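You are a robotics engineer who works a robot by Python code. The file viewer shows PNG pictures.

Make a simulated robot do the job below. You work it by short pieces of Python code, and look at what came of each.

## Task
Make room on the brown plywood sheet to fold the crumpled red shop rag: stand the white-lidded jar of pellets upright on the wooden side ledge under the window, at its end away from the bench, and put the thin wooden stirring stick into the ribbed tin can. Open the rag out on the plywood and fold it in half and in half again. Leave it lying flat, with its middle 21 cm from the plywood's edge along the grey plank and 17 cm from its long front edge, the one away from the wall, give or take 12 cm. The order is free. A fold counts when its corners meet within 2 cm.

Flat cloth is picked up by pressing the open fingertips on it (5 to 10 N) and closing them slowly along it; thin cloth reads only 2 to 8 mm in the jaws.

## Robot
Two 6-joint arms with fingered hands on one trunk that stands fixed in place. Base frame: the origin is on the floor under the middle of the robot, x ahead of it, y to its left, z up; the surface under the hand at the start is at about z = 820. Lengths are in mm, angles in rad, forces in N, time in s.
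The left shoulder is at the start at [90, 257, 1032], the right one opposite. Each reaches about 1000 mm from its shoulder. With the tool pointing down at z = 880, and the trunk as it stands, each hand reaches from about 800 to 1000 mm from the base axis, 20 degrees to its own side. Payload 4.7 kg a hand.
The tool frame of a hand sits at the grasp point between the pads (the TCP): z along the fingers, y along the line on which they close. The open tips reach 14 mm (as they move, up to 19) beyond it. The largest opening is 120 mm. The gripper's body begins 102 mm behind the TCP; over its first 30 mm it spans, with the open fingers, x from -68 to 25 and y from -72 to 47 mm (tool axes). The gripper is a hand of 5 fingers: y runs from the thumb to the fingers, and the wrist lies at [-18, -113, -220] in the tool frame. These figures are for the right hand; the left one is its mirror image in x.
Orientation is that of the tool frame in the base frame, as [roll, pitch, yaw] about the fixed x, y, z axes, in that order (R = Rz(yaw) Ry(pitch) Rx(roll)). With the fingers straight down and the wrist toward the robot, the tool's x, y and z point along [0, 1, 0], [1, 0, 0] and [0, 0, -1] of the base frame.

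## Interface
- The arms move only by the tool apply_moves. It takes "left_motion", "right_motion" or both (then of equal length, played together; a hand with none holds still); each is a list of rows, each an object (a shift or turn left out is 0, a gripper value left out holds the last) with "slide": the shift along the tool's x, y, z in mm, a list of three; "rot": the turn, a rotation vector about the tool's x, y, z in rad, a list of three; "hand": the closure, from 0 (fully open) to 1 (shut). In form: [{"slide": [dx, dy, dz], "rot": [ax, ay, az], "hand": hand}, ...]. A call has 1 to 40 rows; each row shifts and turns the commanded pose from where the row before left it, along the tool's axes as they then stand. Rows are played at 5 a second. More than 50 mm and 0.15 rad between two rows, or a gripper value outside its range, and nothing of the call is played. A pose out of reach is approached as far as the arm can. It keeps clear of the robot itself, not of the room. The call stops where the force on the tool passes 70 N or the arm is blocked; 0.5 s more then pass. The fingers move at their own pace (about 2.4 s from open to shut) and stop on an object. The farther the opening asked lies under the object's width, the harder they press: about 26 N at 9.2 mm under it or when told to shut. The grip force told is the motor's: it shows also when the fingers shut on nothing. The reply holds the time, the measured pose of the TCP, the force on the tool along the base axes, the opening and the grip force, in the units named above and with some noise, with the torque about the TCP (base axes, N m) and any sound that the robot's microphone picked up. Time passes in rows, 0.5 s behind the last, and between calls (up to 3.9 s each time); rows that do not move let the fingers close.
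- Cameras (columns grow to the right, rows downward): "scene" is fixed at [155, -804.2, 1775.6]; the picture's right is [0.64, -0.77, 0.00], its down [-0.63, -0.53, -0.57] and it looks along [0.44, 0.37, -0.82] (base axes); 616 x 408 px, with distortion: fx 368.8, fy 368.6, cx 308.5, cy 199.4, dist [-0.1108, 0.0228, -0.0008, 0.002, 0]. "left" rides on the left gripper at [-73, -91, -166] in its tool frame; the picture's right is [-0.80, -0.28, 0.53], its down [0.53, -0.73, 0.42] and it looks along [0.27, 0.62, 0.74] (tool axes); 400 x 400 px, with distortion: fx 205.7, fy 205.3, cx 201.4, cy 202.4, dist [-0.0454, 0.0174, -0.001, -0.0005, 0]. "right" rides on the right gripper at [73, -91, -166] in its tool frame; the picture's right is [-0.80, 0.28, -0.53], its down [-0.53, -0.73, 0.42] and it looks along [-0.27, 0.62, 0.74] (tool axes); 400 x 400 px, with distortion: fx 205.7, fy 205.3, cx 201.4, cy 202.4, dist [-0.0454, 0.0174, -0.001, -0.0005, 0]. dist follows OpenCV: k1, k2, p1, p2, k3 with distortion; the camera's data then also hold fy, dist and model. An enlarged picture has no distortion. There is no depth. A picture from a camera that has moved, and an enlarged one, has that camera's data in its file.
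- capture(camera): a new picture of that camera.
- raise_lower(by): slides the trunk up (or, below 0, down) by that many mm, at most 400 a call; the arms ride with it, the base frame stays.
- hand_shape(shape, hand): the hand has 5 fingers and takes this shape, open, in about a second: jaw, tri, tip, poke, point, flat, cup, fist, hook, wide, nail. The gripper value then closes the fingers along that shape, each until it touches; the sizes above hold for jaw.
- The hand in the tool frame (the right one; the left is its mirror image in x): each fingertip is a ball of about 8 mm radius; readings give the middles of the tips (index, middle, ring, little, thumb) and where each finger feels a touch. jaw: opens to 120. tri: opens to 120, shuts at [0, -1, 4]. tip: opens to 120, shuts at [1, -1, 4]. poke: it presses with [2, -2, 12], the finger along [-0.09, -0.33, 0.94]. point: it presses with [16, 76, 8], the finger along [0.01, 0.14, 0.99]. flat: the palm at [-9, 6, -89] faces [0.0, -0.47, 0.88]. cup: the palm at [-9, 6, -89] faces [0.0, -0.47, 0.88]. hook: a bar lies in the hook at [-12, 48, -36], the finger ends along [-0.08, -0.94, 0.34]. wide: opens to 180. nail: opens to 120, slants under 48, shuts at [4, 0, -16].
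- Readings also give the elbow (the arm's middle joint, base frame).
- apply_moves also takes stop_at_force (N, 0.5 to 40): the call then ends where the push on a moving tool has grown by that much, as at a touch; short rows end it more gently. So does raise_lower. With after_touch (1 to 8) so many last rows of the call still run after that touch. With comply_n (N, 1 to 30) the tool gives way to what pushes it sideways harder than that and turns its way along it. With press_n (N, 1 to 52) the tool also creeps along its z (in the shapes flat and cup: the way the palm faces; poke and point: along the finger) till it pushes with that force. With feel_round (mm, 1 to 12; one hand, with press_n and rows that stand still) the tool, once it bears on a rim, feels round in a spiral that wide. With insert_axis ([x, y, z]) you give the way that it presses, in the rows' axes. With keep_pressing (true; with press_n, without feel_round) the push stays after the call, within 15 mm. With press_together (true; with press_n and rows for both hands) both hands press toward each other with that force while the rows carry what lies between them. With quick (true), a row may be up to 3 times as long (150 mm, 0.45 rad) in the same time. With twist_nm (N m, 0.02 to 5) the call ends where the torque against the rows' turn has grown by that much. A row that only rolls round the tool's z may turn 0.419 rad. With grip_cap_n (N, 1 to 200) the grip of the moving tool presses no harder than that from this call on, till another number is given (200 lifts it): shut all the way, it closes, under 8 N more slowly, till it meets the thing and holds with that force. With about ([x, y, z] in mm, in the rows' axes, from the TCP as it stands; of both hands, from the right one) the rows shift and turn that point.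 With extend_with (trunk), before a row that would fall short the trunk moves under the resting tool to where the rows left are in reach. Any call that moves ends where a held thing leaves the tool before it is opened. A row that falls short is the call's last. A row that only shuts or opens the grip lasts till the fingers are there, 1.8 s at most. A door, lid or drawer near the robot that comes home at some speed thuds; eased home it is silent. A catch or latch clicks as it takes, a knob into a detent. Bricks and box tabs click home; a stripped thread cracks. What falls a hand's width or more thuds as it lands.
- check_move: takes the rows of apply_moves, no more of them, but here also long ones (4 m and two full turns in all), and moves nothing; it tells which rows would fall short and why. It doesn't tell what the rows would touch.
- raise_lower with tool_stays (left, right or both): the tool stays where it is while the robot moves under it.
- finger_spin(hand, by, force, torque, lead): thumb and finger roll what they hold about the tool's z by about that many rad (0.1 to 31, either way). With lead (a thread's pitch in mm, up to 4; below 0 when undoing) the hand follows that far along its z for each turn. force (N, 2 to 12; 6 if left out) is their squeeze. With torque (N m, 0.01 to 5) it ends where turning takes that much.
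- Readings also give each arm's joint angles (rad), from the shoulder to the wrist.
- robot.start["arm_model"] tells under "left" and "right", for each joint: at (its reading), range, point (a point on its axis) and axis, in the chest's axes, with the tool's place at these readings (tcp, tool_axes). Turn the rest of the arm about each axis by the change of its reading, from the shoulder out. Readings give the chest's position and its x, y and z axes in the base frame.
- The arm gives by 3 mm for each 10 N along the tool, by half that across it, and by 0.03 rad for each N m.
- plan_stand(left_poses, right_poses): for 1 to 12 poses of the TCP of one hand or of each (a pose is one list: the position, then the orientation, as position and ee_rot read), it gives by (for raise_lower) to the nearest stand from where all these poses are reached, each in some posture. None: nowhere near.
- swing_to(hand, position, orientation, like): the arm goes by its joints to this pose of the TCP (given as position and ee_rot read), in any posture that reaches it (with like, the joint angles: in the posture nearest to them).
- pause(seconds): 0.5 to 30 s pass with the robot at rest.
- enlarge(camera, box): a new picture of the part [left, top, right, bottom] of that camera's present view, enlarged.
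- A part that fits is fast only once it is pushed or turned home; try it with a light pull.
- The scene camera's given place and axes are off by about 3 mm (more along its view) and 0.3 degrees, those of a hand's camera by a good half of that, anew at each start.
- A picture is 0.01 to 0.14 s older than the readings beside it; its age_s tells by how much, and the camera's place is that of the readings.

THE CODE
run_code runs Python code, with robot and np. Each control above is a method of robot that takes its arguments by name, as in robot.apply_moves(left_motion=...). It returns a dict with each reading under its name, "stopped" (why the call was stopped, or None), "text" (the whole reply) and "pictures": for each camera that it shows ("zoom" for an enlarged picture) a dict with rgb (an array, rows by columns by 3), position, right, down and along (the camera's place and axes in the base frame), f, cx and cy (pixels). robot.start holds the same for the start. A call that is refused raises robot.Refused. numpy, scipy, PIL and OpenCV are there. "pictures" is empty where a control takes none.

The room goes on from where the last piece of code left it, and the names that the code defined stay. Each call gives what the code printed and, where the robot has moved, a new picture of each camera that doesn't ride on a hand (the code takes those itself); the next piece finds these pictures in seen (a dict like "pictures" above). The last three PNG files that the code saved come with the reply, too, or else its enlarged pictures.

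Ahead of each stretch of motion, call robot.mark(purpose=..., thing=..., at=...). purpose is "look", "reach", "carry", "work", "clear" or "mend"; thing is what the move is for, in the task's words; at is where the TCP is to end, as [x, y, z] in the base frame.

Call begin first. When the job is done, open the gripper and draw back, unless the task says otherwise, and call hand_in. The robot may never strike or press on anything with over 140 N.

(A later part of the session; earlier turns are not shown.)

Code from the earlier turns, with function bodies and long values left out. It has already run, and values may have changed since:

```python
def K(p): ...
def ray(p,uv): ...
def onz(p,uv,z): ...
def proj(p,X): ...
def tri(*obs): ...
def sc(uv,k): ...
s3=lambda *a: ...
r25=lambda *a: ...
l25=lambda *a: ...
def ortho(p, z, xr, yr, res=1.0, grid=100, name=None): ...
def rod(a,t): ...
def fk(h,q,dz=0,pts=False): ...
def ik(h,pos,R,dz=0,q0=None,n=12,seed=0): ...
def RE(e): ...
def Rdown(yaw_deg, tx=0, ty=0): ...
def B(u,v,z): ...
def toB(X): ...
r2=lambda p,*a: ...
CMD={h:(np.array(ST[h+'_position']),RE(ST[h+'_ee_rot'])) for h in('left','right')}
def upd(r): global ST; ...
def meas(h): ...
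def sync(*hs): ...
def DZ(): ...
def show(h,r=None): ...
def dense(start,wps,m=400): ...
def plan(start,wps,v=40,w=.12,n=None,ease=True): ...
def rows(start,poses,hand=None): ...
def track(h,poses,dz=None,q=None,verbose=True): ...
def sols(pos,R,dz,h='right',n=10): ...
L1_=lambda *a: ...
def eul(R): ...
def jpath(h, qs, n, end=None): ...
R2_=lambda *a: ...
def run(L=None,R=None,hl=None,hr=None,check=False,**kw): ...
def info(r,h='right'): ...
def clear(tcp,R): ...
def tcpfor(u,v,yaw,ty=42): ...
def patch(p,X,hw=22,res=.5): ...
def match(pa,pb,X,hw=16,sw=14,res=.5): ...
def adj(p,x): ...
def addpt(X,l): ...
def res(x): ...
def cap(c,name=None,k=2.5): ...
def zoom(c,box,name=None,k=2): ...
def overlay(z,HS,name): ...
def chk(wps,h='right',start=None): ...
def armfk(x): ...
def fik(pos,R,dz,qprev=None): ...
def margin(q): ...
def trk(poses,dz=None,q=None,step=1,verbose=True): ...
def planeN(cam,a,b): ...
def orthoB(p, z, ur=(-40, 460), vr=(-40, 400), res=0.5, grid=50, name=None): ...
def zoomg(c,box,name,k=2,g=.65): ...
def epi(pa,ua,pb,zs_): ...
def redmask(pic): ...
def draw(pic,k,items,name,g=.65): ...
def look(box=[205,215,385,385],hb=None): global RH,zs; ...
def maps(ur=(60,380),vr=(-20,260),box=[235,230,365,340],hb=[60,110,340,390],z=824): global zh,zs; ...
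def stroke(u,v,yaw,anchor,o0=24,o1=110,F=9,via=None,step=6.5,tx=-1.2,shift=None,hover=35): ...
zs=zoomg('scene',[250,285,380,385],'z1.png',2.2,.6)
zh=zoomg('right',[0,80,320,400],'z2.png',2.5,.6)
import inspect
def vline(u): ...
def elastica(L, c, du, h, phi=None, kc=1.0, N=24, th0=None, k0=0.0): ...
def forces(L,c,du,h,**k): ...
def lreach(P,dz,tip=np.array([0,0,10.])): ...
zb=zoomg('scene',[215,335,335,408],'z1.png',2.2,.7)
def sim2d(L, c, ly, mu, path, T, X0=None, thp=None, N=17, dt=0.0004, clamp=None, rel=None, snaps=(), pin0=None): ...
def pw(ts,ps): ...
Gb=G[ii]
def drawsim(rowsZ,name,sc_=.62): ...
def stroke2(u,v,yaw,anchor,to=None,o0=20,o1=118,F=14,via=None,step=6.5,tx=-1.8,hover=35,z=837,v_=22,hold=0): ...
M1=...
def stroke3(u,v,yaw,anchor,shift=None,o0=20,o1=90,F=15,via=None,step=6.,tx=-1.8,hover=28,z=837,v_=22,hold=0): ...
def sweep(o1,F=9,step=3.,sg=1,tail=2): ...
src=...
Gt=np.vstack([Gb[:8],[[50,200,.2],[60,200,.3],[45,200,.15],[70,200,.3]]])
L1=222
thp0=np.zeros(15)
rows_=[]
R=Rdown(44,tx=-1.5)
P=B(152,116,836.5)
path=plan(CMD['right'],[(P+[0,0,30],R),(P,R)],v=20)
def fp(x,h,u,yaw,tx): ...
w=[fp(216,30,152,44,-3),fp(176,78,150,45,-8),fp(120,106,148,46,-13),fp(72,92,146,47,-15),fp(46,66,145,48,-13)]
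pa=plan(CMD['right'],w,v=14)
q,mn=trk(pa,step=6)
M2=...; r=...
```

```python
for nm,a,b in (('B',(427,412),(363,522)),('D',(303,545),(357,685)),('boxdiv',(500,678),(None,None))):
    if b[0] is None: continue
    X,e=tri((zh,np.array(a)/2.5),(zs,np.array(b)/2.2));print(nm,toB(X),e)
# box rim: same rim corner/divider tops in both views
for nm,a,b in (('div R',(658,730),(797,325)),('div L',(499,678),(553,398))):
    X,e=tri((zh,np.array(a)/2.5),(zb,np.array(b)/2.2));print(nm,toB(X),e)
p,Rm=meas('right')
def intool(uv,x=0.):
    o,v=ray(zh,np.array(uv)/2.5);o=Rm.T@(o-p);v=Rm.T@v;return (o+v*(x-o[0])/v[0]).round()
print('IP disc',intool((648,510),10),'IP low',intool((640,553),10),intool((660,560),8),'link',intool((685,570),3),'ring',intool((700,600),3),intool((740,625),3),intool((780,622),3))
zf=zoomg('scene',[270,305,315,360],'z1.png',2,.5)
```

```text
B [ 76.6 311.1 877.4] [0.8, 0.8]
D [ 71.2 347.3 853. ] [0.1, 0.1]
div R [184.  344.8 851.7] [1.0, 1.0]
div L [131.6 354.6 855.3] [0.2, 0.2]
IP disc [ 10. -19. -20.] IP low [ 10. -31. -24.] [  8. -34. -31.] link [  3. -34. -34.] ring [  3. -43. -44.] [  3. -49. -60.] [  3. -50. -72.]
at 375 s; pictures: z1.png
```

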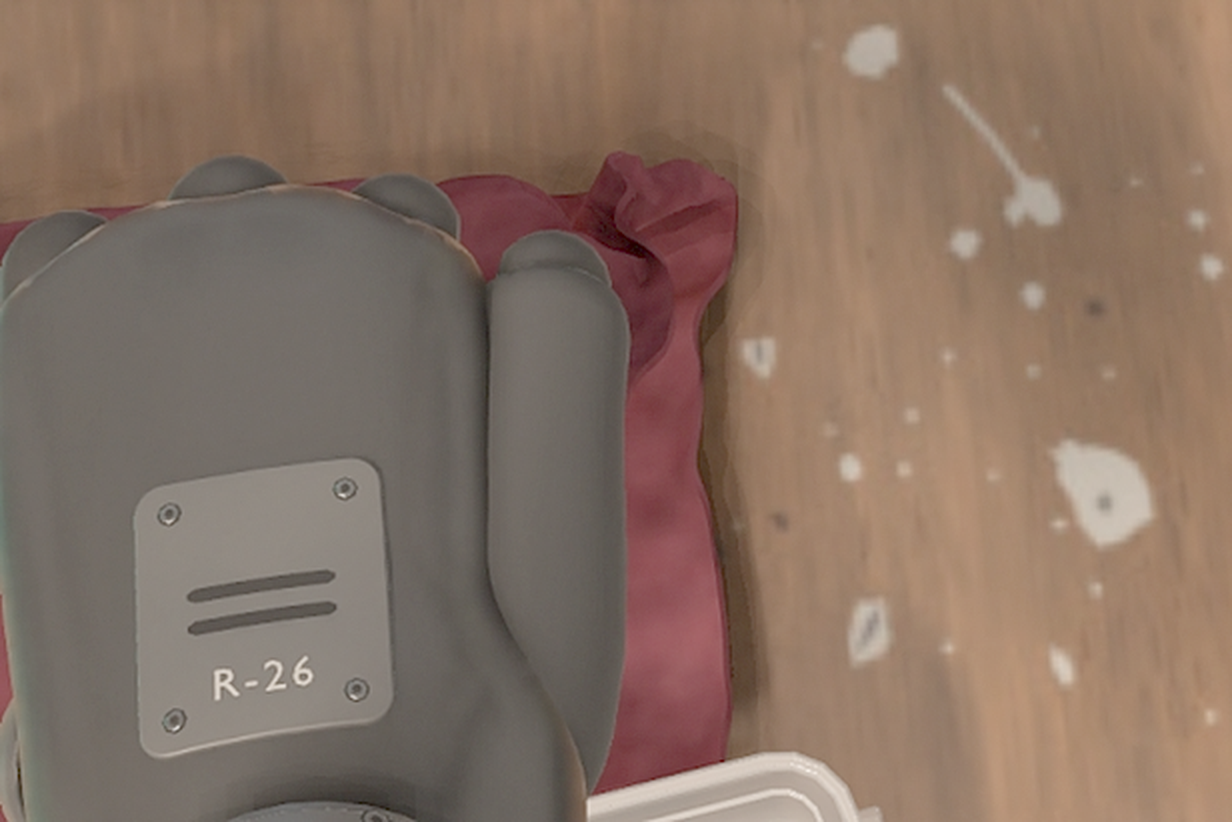

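```python
TH=np.array([[0,-17,2],[0,-15,8],[0,-9,10],[0,-24,-10],[0,-31,-20],[0,-34,-30],[0,-43,-42],[0,-50,-58],[0,-52,-72],[0,-79,-110]],float)
def wallgap(p,R):
    X=np.array([toB(p+R@t) for t in TH]);d=(346-(X[:,0]-145)*.141-X[:,1])*.99
    return np.min(np.where(X[:,2]>859,np.hypot(np.maximum(d,0),X[:,2]-859),d))
w=[fp(32,48,146,49,0),fp(25,28,147,50,14)]
pa=plan(CMD['right'],w,v=9,w=.07)
print([round(wallgap(*x)) for x in pa]);q,mn=trk(pa,step=6);print(mn,len(pa))
if min(wallgap(*x) for x in pa)>4 and run(R=pa,check=True):
    robot.mark(purpose='work',thing='red shop rag',at=w[-1][0].tolist())
    r=run(R=pa,hr=1,stop_at_force=4)
    maps(**M2)
```

```text
[38, 33, 26, 21, 16, 12, 10, 8, 8]
[ 255.2 -586.   892.2] e0 mg0.55 jump0.03 [-0.6, 1.07, 1.56, 2.21, -0.83, -1.75] el [ -90. -629. 1274.]
[ 243.7 -599.8  862. ] e0 mg0.61 jump0.12 [-0.54, 1.04, 1.7, 1.51, -0.88, -1.19] el [ -75. -625. 1255.]
[ 243.  -600.9  856. ] e0 mg0.64 jump0.04 [-0.51, 1.01, 1.72, 1.38, -0.94, -1.1] el [ -71. -621. 1244.]
0.5515217979982068 9
every row is in reach
EXTRA {"right joints allow a turn about the tool's z of": [2.793, -1.396]}
right pos [ 242.  -599.6  854.8] B [145.4 320.7 854.8] cmd-meas [ 1.  -1.3  1.2] rot err 0.005 F [-0.2, 1.0, 1.1] open 7.1 grip 26.0 q [-0.52, 1.02, 0.0, 1.73, 1.38, -0.93, -1.08] dz 441 stopped None
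at 378 s; pictures: scene, z3.png, z1.png, o1.png
```

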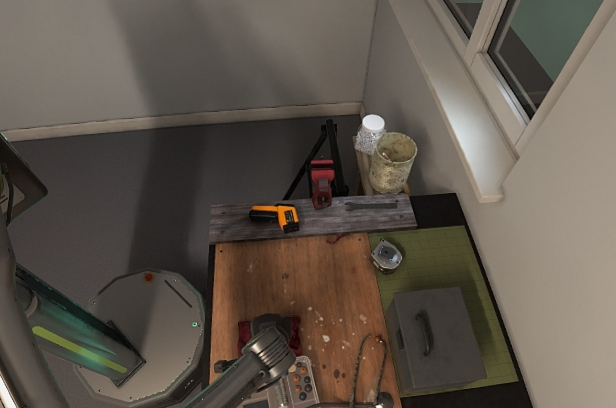

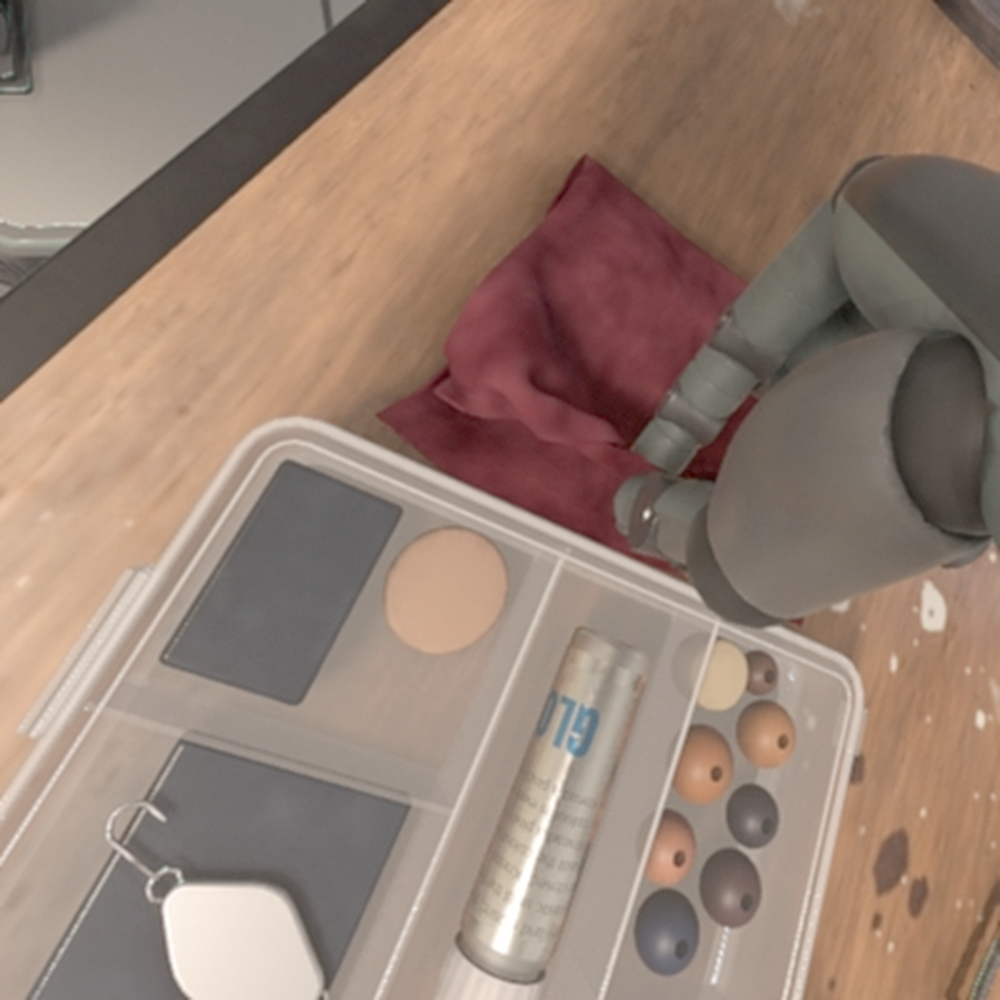

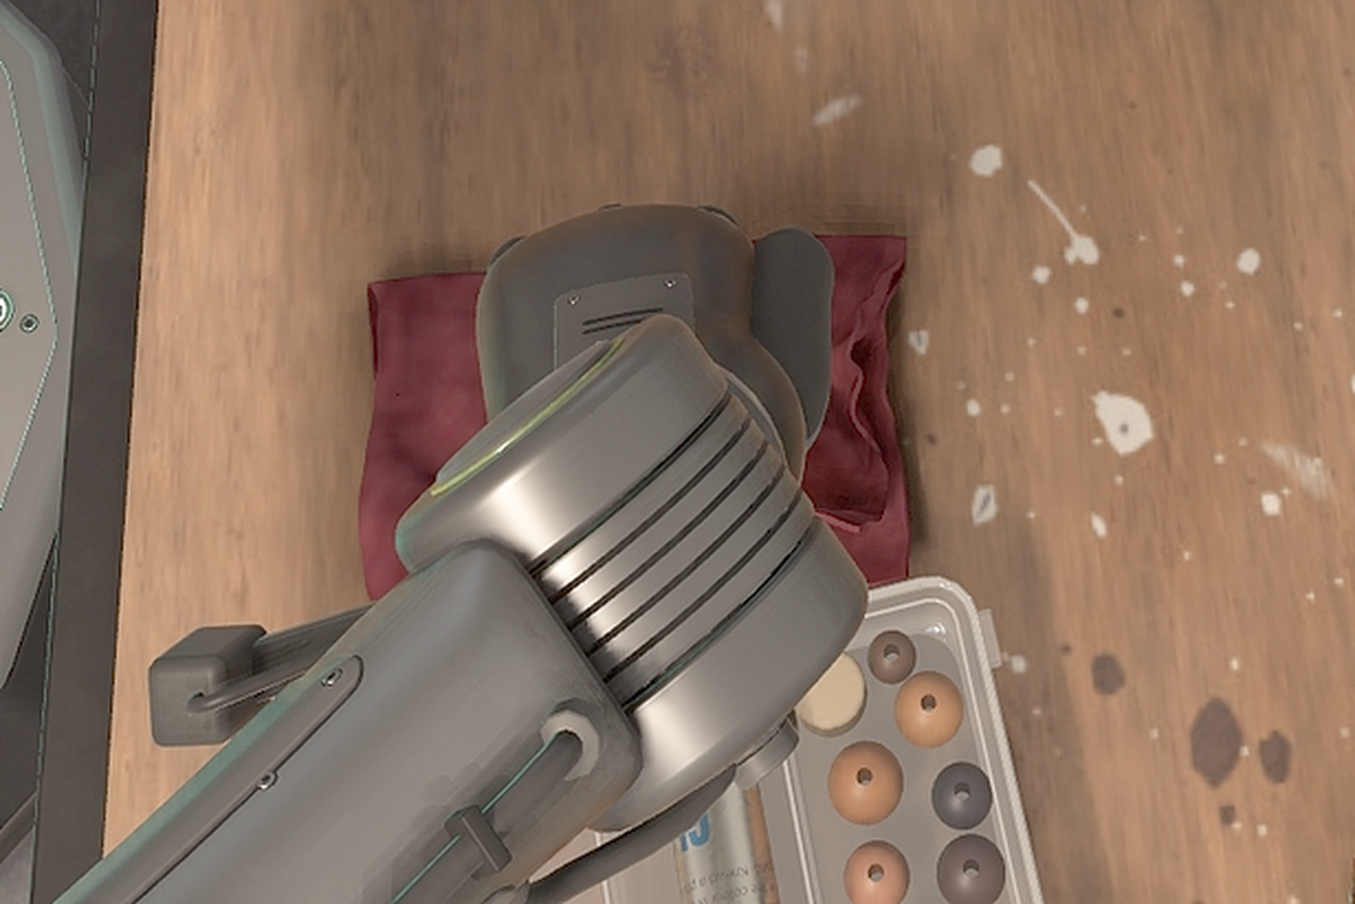

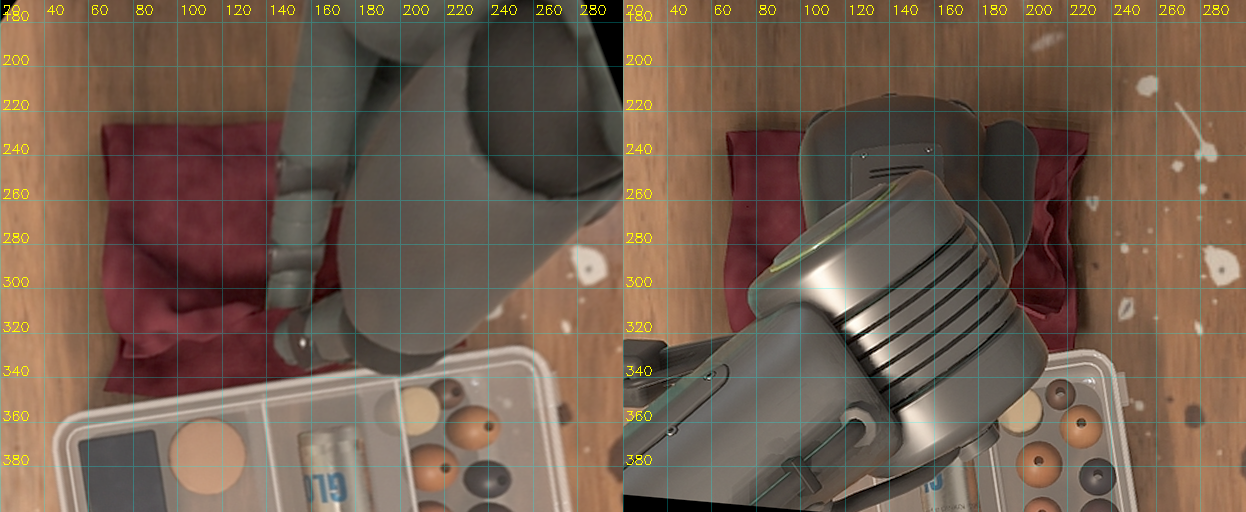

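```python
zf=zoomg('right',[105,195,205,265],'z3.png',2.2,.55)
zf2=zoomg('scene',[278,315,312,360],'z1.png',2,.45)
```

```text
at 378 s; pictures: z3.png, z1.png
```

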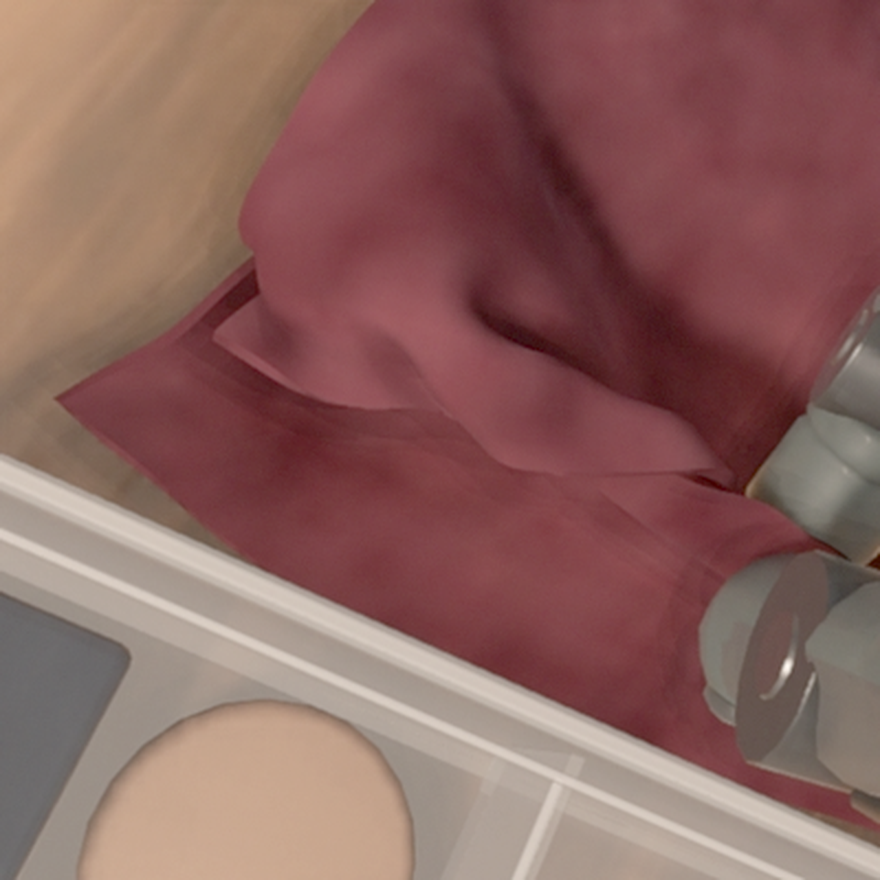

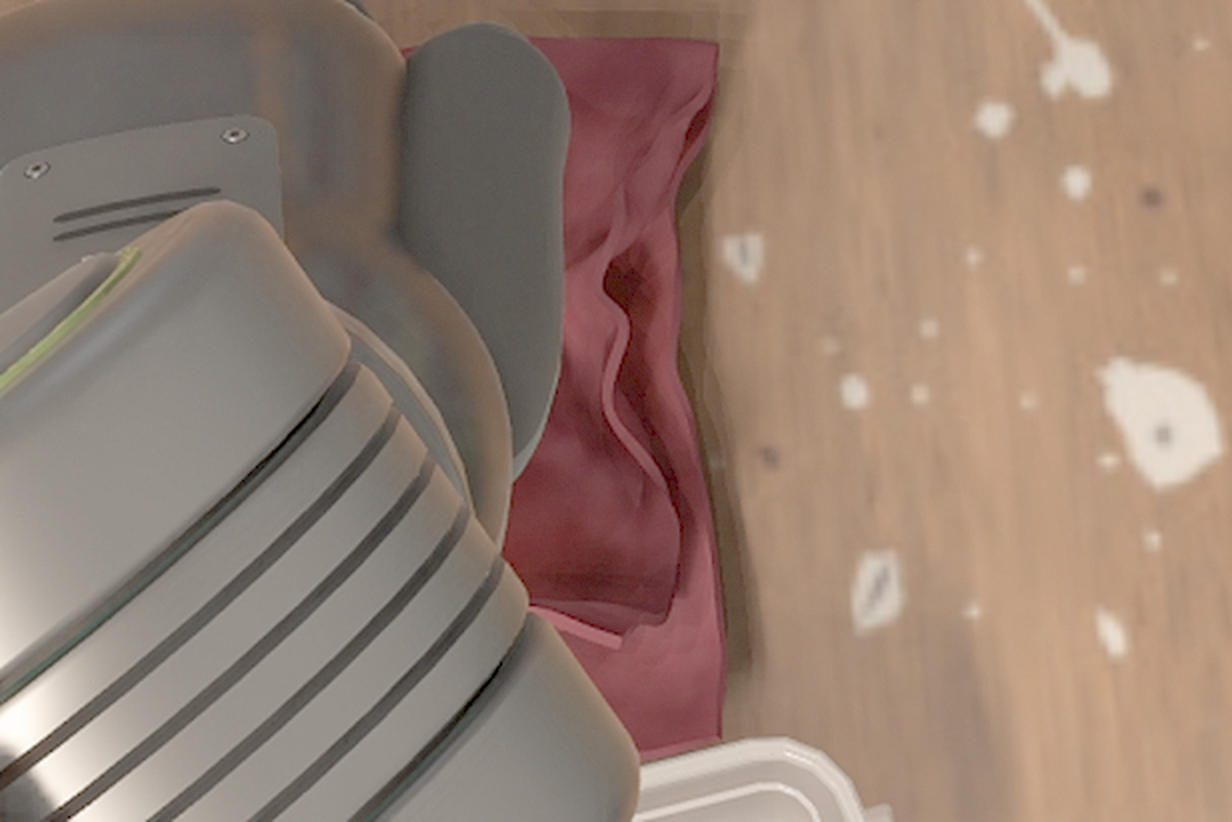

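```python
w=[fp(17,36,149,58,16)]
pa=plan(CMD['right'],w,v=5,w=.05)
print([round(wallgap(*x)) for x in pa])
if min(wallgap(*x) for x in pa)>=3 and run(R=pa,check=True):
    robot.mark(purpose='work',thing='red shop rag',at=w[-1][0].tolist())
    r=run(R=pa,hr=1,stop_at_force=3)
    maps(**M2)
```

```text
[7, 5, 3, 1, 1]
at 378 s; pictures: none, as the robot has not moved
```

```python
w=[fp(18,42,149,58,17)]
pa=plan(CMD['right'],w,v=5,w=.05)
print([round(wallgap(*x)) for x in pa])
if min(wallgap(*x) for x in pa)>=3 and run(R=pa,check=True):
    robot.mark(purpose='work',thing='red shop rag',at=w[-1][0].tolist())
    r=run(R=pa,hr=1,stop_at_force=3)
    maps(**M2)
```

```text
[7, 6, 4, 5, 7, 7]
every row is in reach
EXTRA {"right joints allow a turn about the tool's z of": [2.967, -1.222]}
right pos [ 239.  -607.5  868.3] B [148.8 328.5 868.3] cmd-meas [0.4 0.2 1.7] rot err 0.005 F [0.0, 0.5, -0.5] open 5.3 grip 26.2 q [-0.52, 1.05, 0.0, 1.77, 1.35, -1.0, -1.15] dz 441 stopped None
at 380 s; pictures: scene, z3.png, z1.png, o1.png
```

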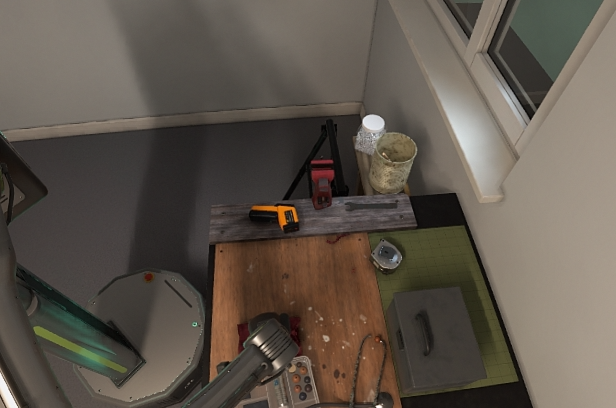

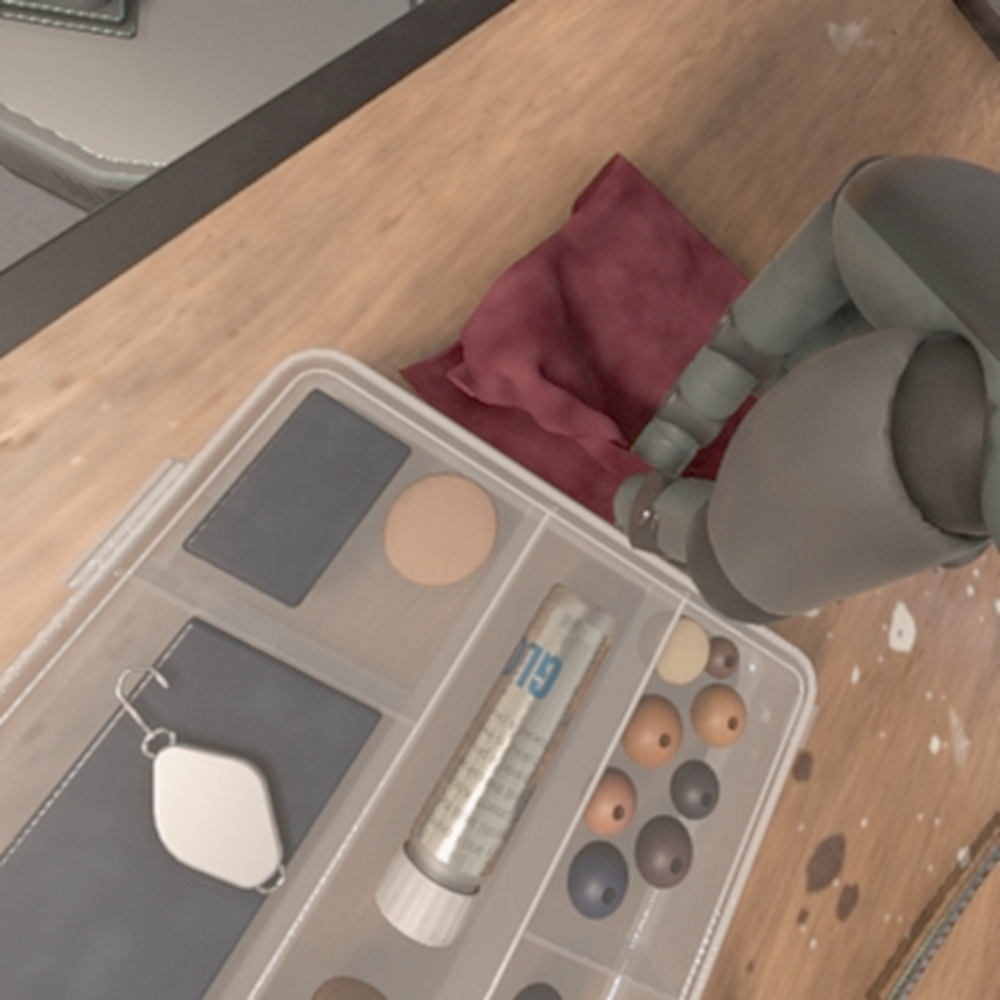

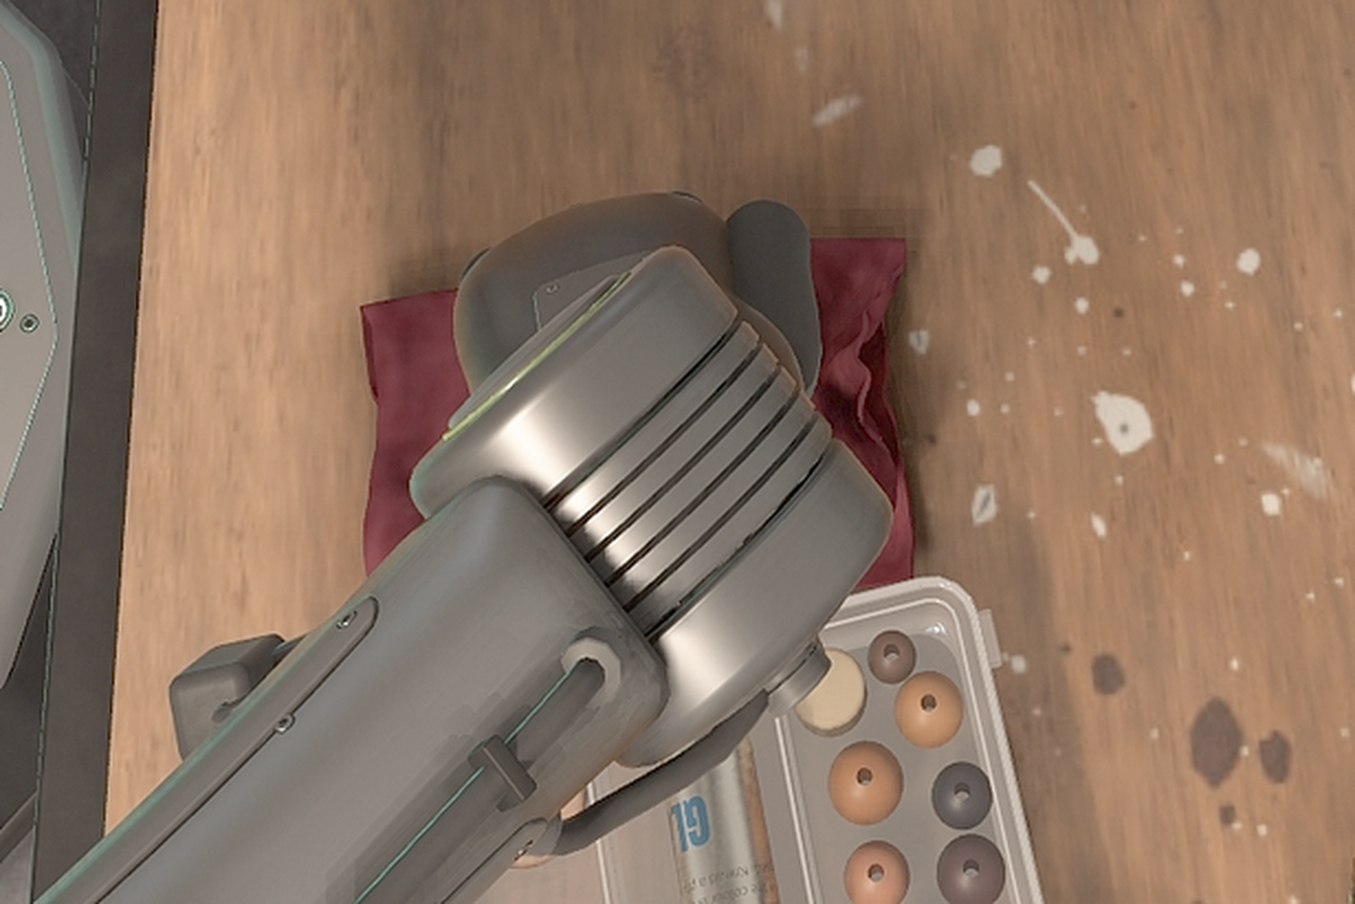

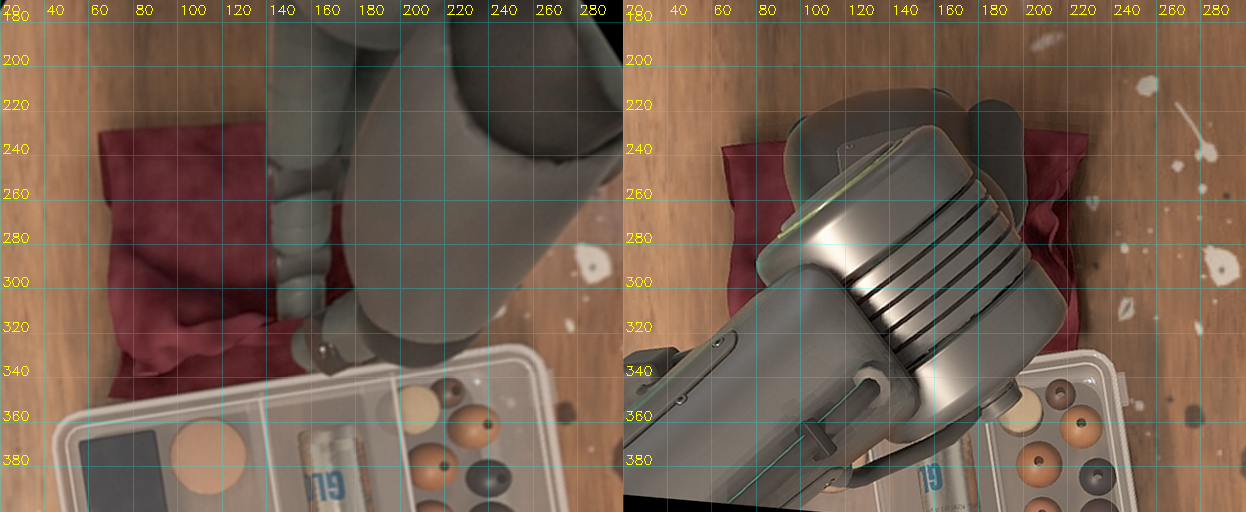

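```python
r=upd(robot.pause(seconds=4));sync('right')
p0,R0=CMD['right'];yh=R0[:,1]
pa=[(p0+yh*3,R0),(p0+yh*7,R0),(p0+yh*10+[0,0,3],R0),(p0+yh*11+[0,0,12],R0)]
Ph=B(140,262,925);Rh=Rdown(-10)
pa+=plan(pa[-1],[(p0+yh*14+[0,0,48],Rdown(52,tx=10)),(Ph,Rh)],v=22,w=.13)
print([round(wallgap(*x)) for x in pa[:7]]);q,mn=trk(pa,step=4);print(mn)
if run(R=pa,check=True):
    robot.mark(purpose='clear',thing='red shop rag',at=Ph.tolist())
    n=len(pa);r=run(R=pa,hr=[1-10/120,1-18/120,1-24/120,1-24/120,1-24/120,1-24/120]+list(np.linspace(1-32/120,.2,n-6)));sync('right')
    r=upd(robot.hand_shape(shape='jaw',hand='right'))
    maps(**M2)
```

```text
[6, 8, 11, 18, 24, 37, 50]
[ 240.4 -605.2  867.5] e0 mg0.65 jump0.02 [-0.5, 1.04, 1.75, 1.35, -1.01, -1.16] el [ -64. -627. 1251.]
[ 244.7 -598.4  884.1] e0 mg0.63 jump0.04 [-0.52, 1.08, 1.79, 1.38, -0.99, -1.12] el [ -64. -635. 1266.]
[ 250.5 -590.1  918.4] e0 mg0.48 jump0.15 [-0.67, 1.2, 1.87, 1.5, -0.64, -0.83] el [ -84. -652. 1327.]
[ 264.1 -573.   924. ] e0 mg0.42 jump0.26 [-0.73, 1.14, 2.01, 0.89, -0.49, 0.08] el [-111. -639. 1320.]
[ 279.7 -554.3  925. ] e0 mg0.38 jump0.05 [-0.71, 1.01, 2.13, 0.4, -0.68, 0.72] el [-130. -611. 1276.]
0.38412656459214567
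every row is in reach
EXTRA {"right joints allow a turn about the tool's z of": [1.571, -0.349]}
right pos [ 280.2 -555.   924.8] B [140.9 262.2 924.8] cmd-meas [-0.5  0.7  0.2] rot err 0.008 F [0.0, 0.9, 0.1] open 90.1 grip 0.1 q [-0.72, 1.02, 0.0, 2.14, 0.39, -0.68, 0.73] dz 441 stopped None
at 389 s; pictures: scene, z3.png, z1.png, o1.png
```

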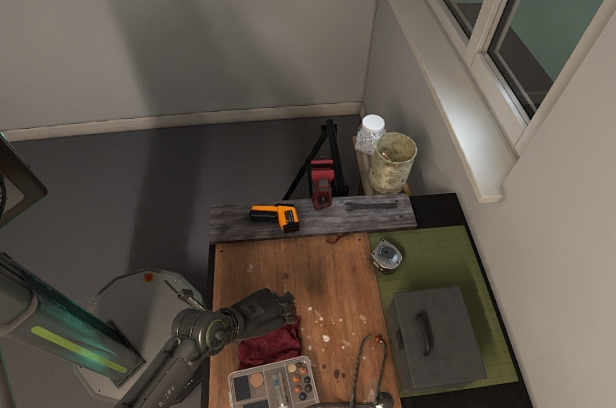

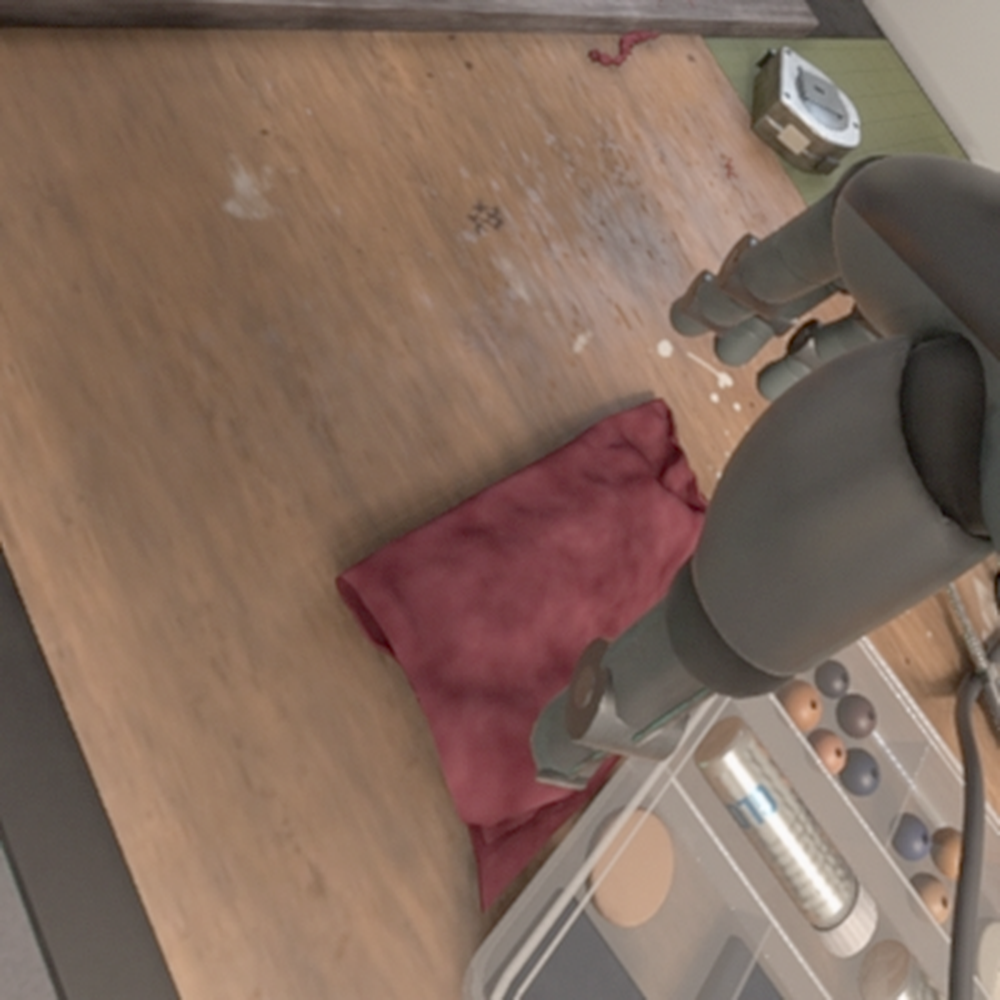

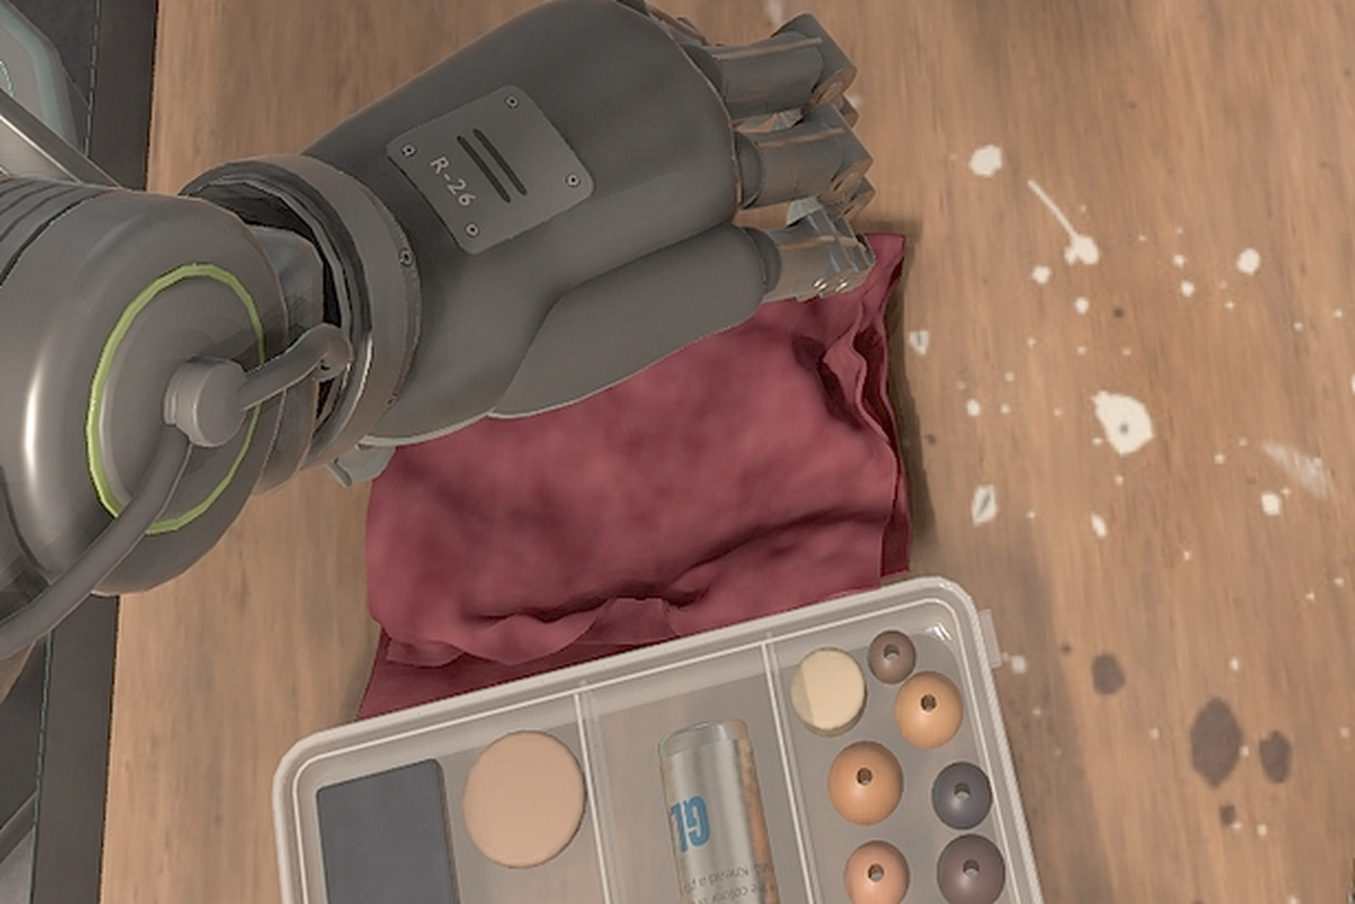

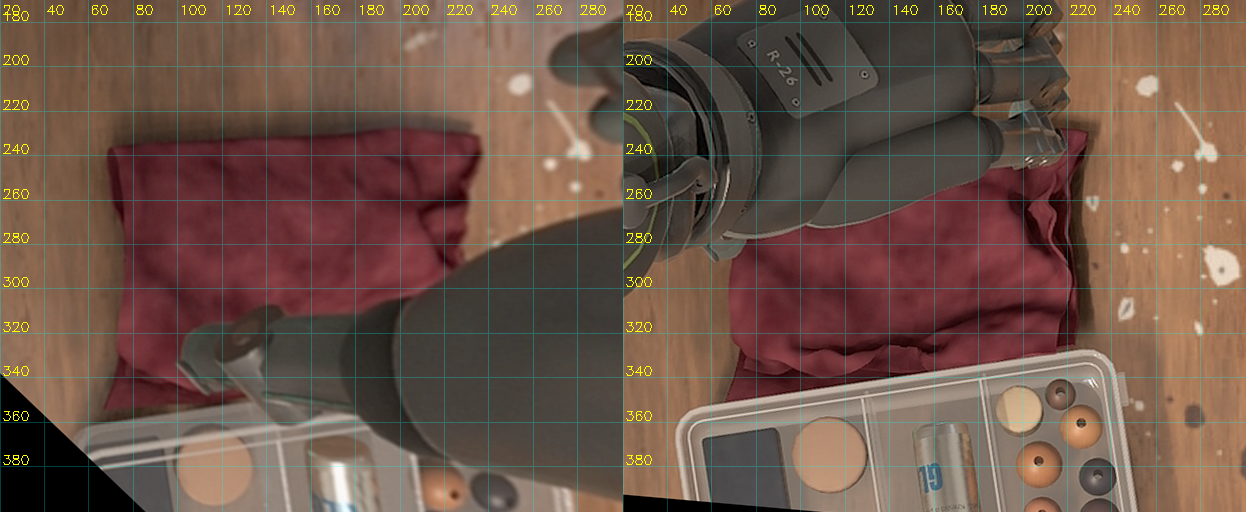

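```python
zf=zoomg('right',[115,320,185,390],'z3.png',2.2,.55)
zf2=zoomg('scene',[232,340,272,378],'z1.png',1.8,.5)
zf3=zoomg('scene',[275,325,312,365],'z2.png',1.8,.5)
```

```text
at 389 s; pictures: z3.png, z1.png, z2.png
```

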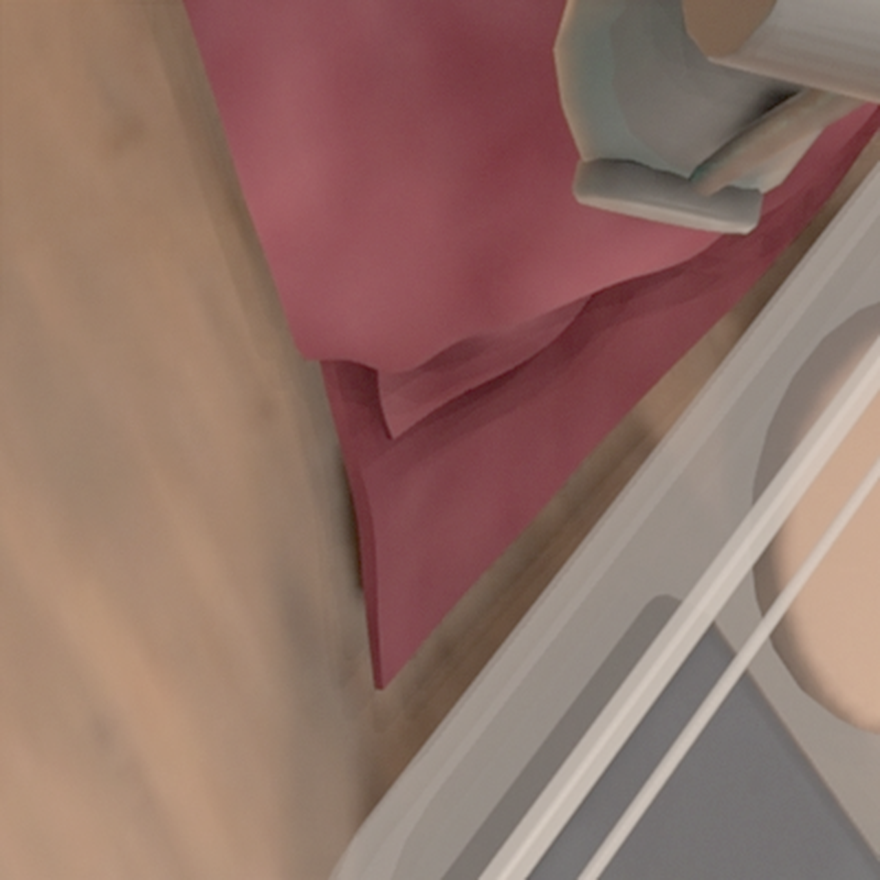

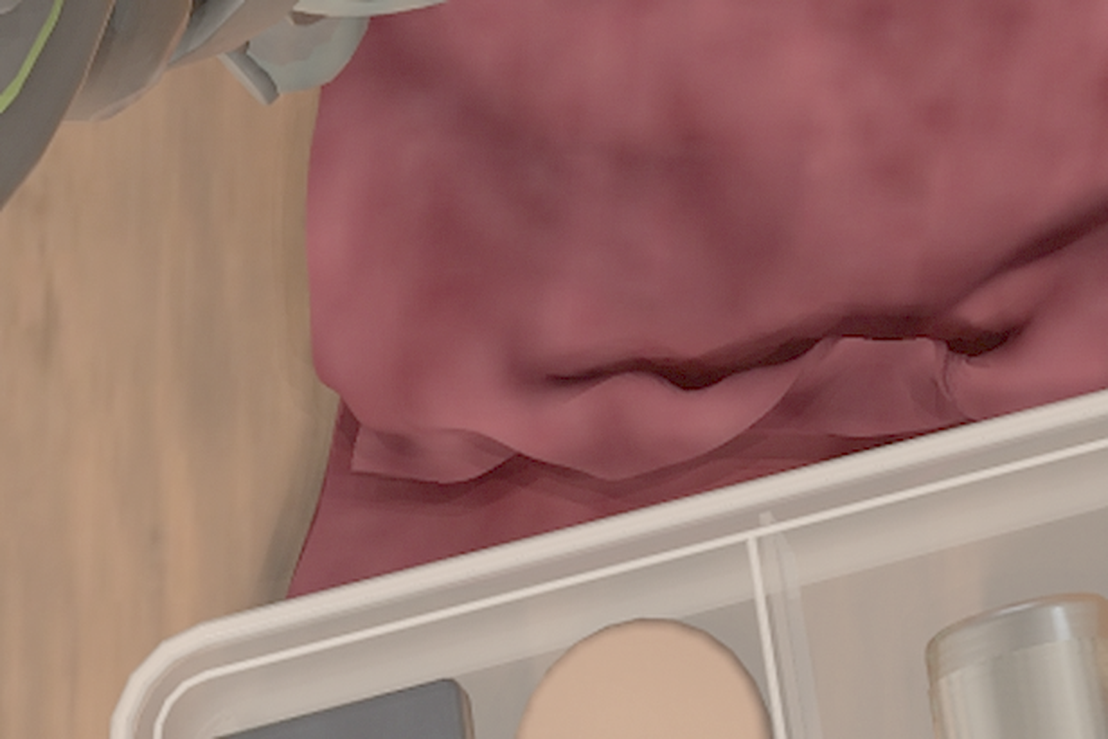

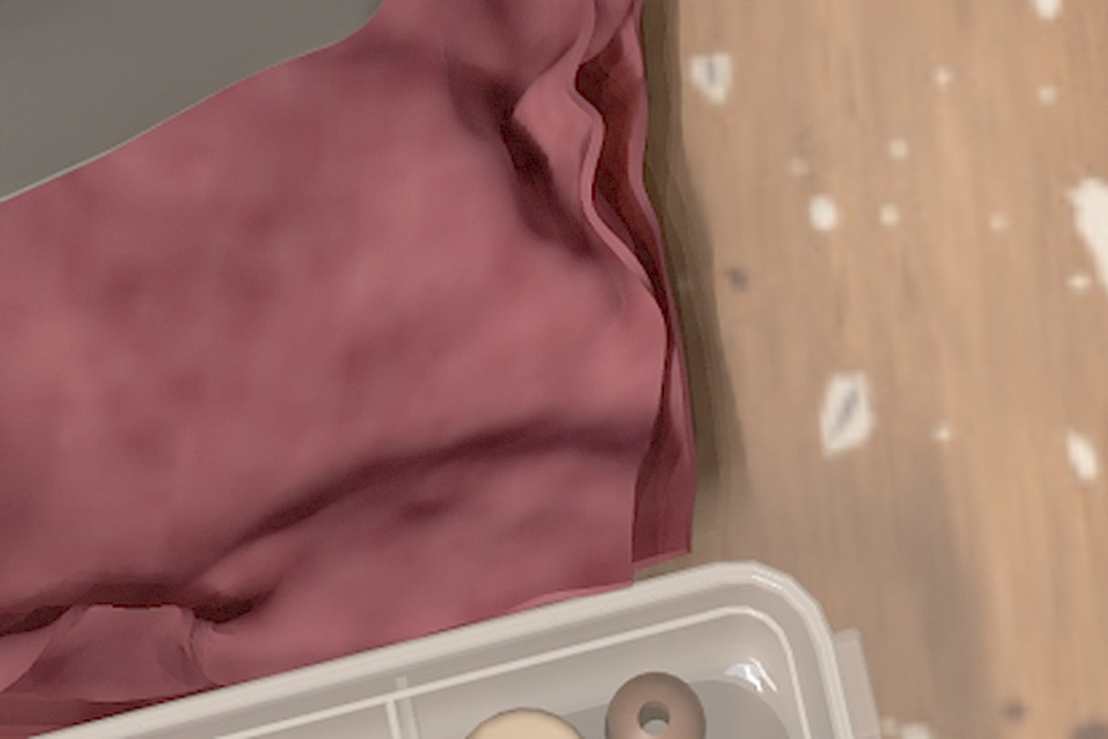

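```python
X,e=tri((zf,np.array((392,437))/2.2),(zf2,np.array((352,470))/1.8));print('B',toB(X),e)
X,e=tri((zf,np.array((302,357))/2.2),(zf2,np.array((317,372))/1.8));print('knee',toB(X),e)
print('D',[toB(onz(zf,np.array((380,689))/2.2,z)) for z in(826,836,846)])
print('A',[toB(onz(zf3,np.array((632,583))/1.8,z)) for z in(830,845)],'C',[toB(onz(zf3,np.array((690,552))/1.8,z)) for z in(830,845)])
X,e=tri((zh,np.array((660,398))/2.5),(zs,np.array((903,235))/2.2));print('hinge R',toB(X),e)
```

```text
B [ 75.1 337.2 829.5] [0.3, 0.3]
knee [ 70.7 325.5 833.6] [0.5, 0.5]
D [array([ 66.4, 353.8, 826. ]), array([ 64.7, 350.1, 836. ]), array([ 63. , 346.3, 846. ])]
A [array([215.1, 329.9, 830. ]), array([215.3, 333. , 845. ])] C [array([223.3, 326.6, 830. ]), array([223.4, 329.8, 845. ])]
hinge R [228.7 231.8 831.4] [0.2, 0.2]
at 389 s; pictures: none, as the robot has not moved
```

```python
zf4=zoomg('right',[85,262,185,372],'z3.png',2.5,.5)
for nm,uv in (('h0',(336,580)),('h1',(385,650)),('m',(415,700)),('k',(445,780))):
    print(nm,[toB(onz(zh,np.array(uv)/2.5,z)).round().tolist() for z in(824,832,840)])
```

```text
h0 [[69.0, 238.0, 824.0], [68.0, 238.0, 832.0], [66.0, 239.0, 840.0]]
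h1 [[73.0, 267.0, 824.0], [72.0, 267.0, 832.0], [70.0, 266.0, 840.0]]
m [[75.0, 287.0, 824.0], [74.0, 286.0, 832.0], [72.0, 285.0, 840.0]]
k [[73.0, 314.0, 824.0], [72.0, 312.0, 832.0], [70.0, 311.0, 840.0]]
at 389 s; pictures: z3.png
```

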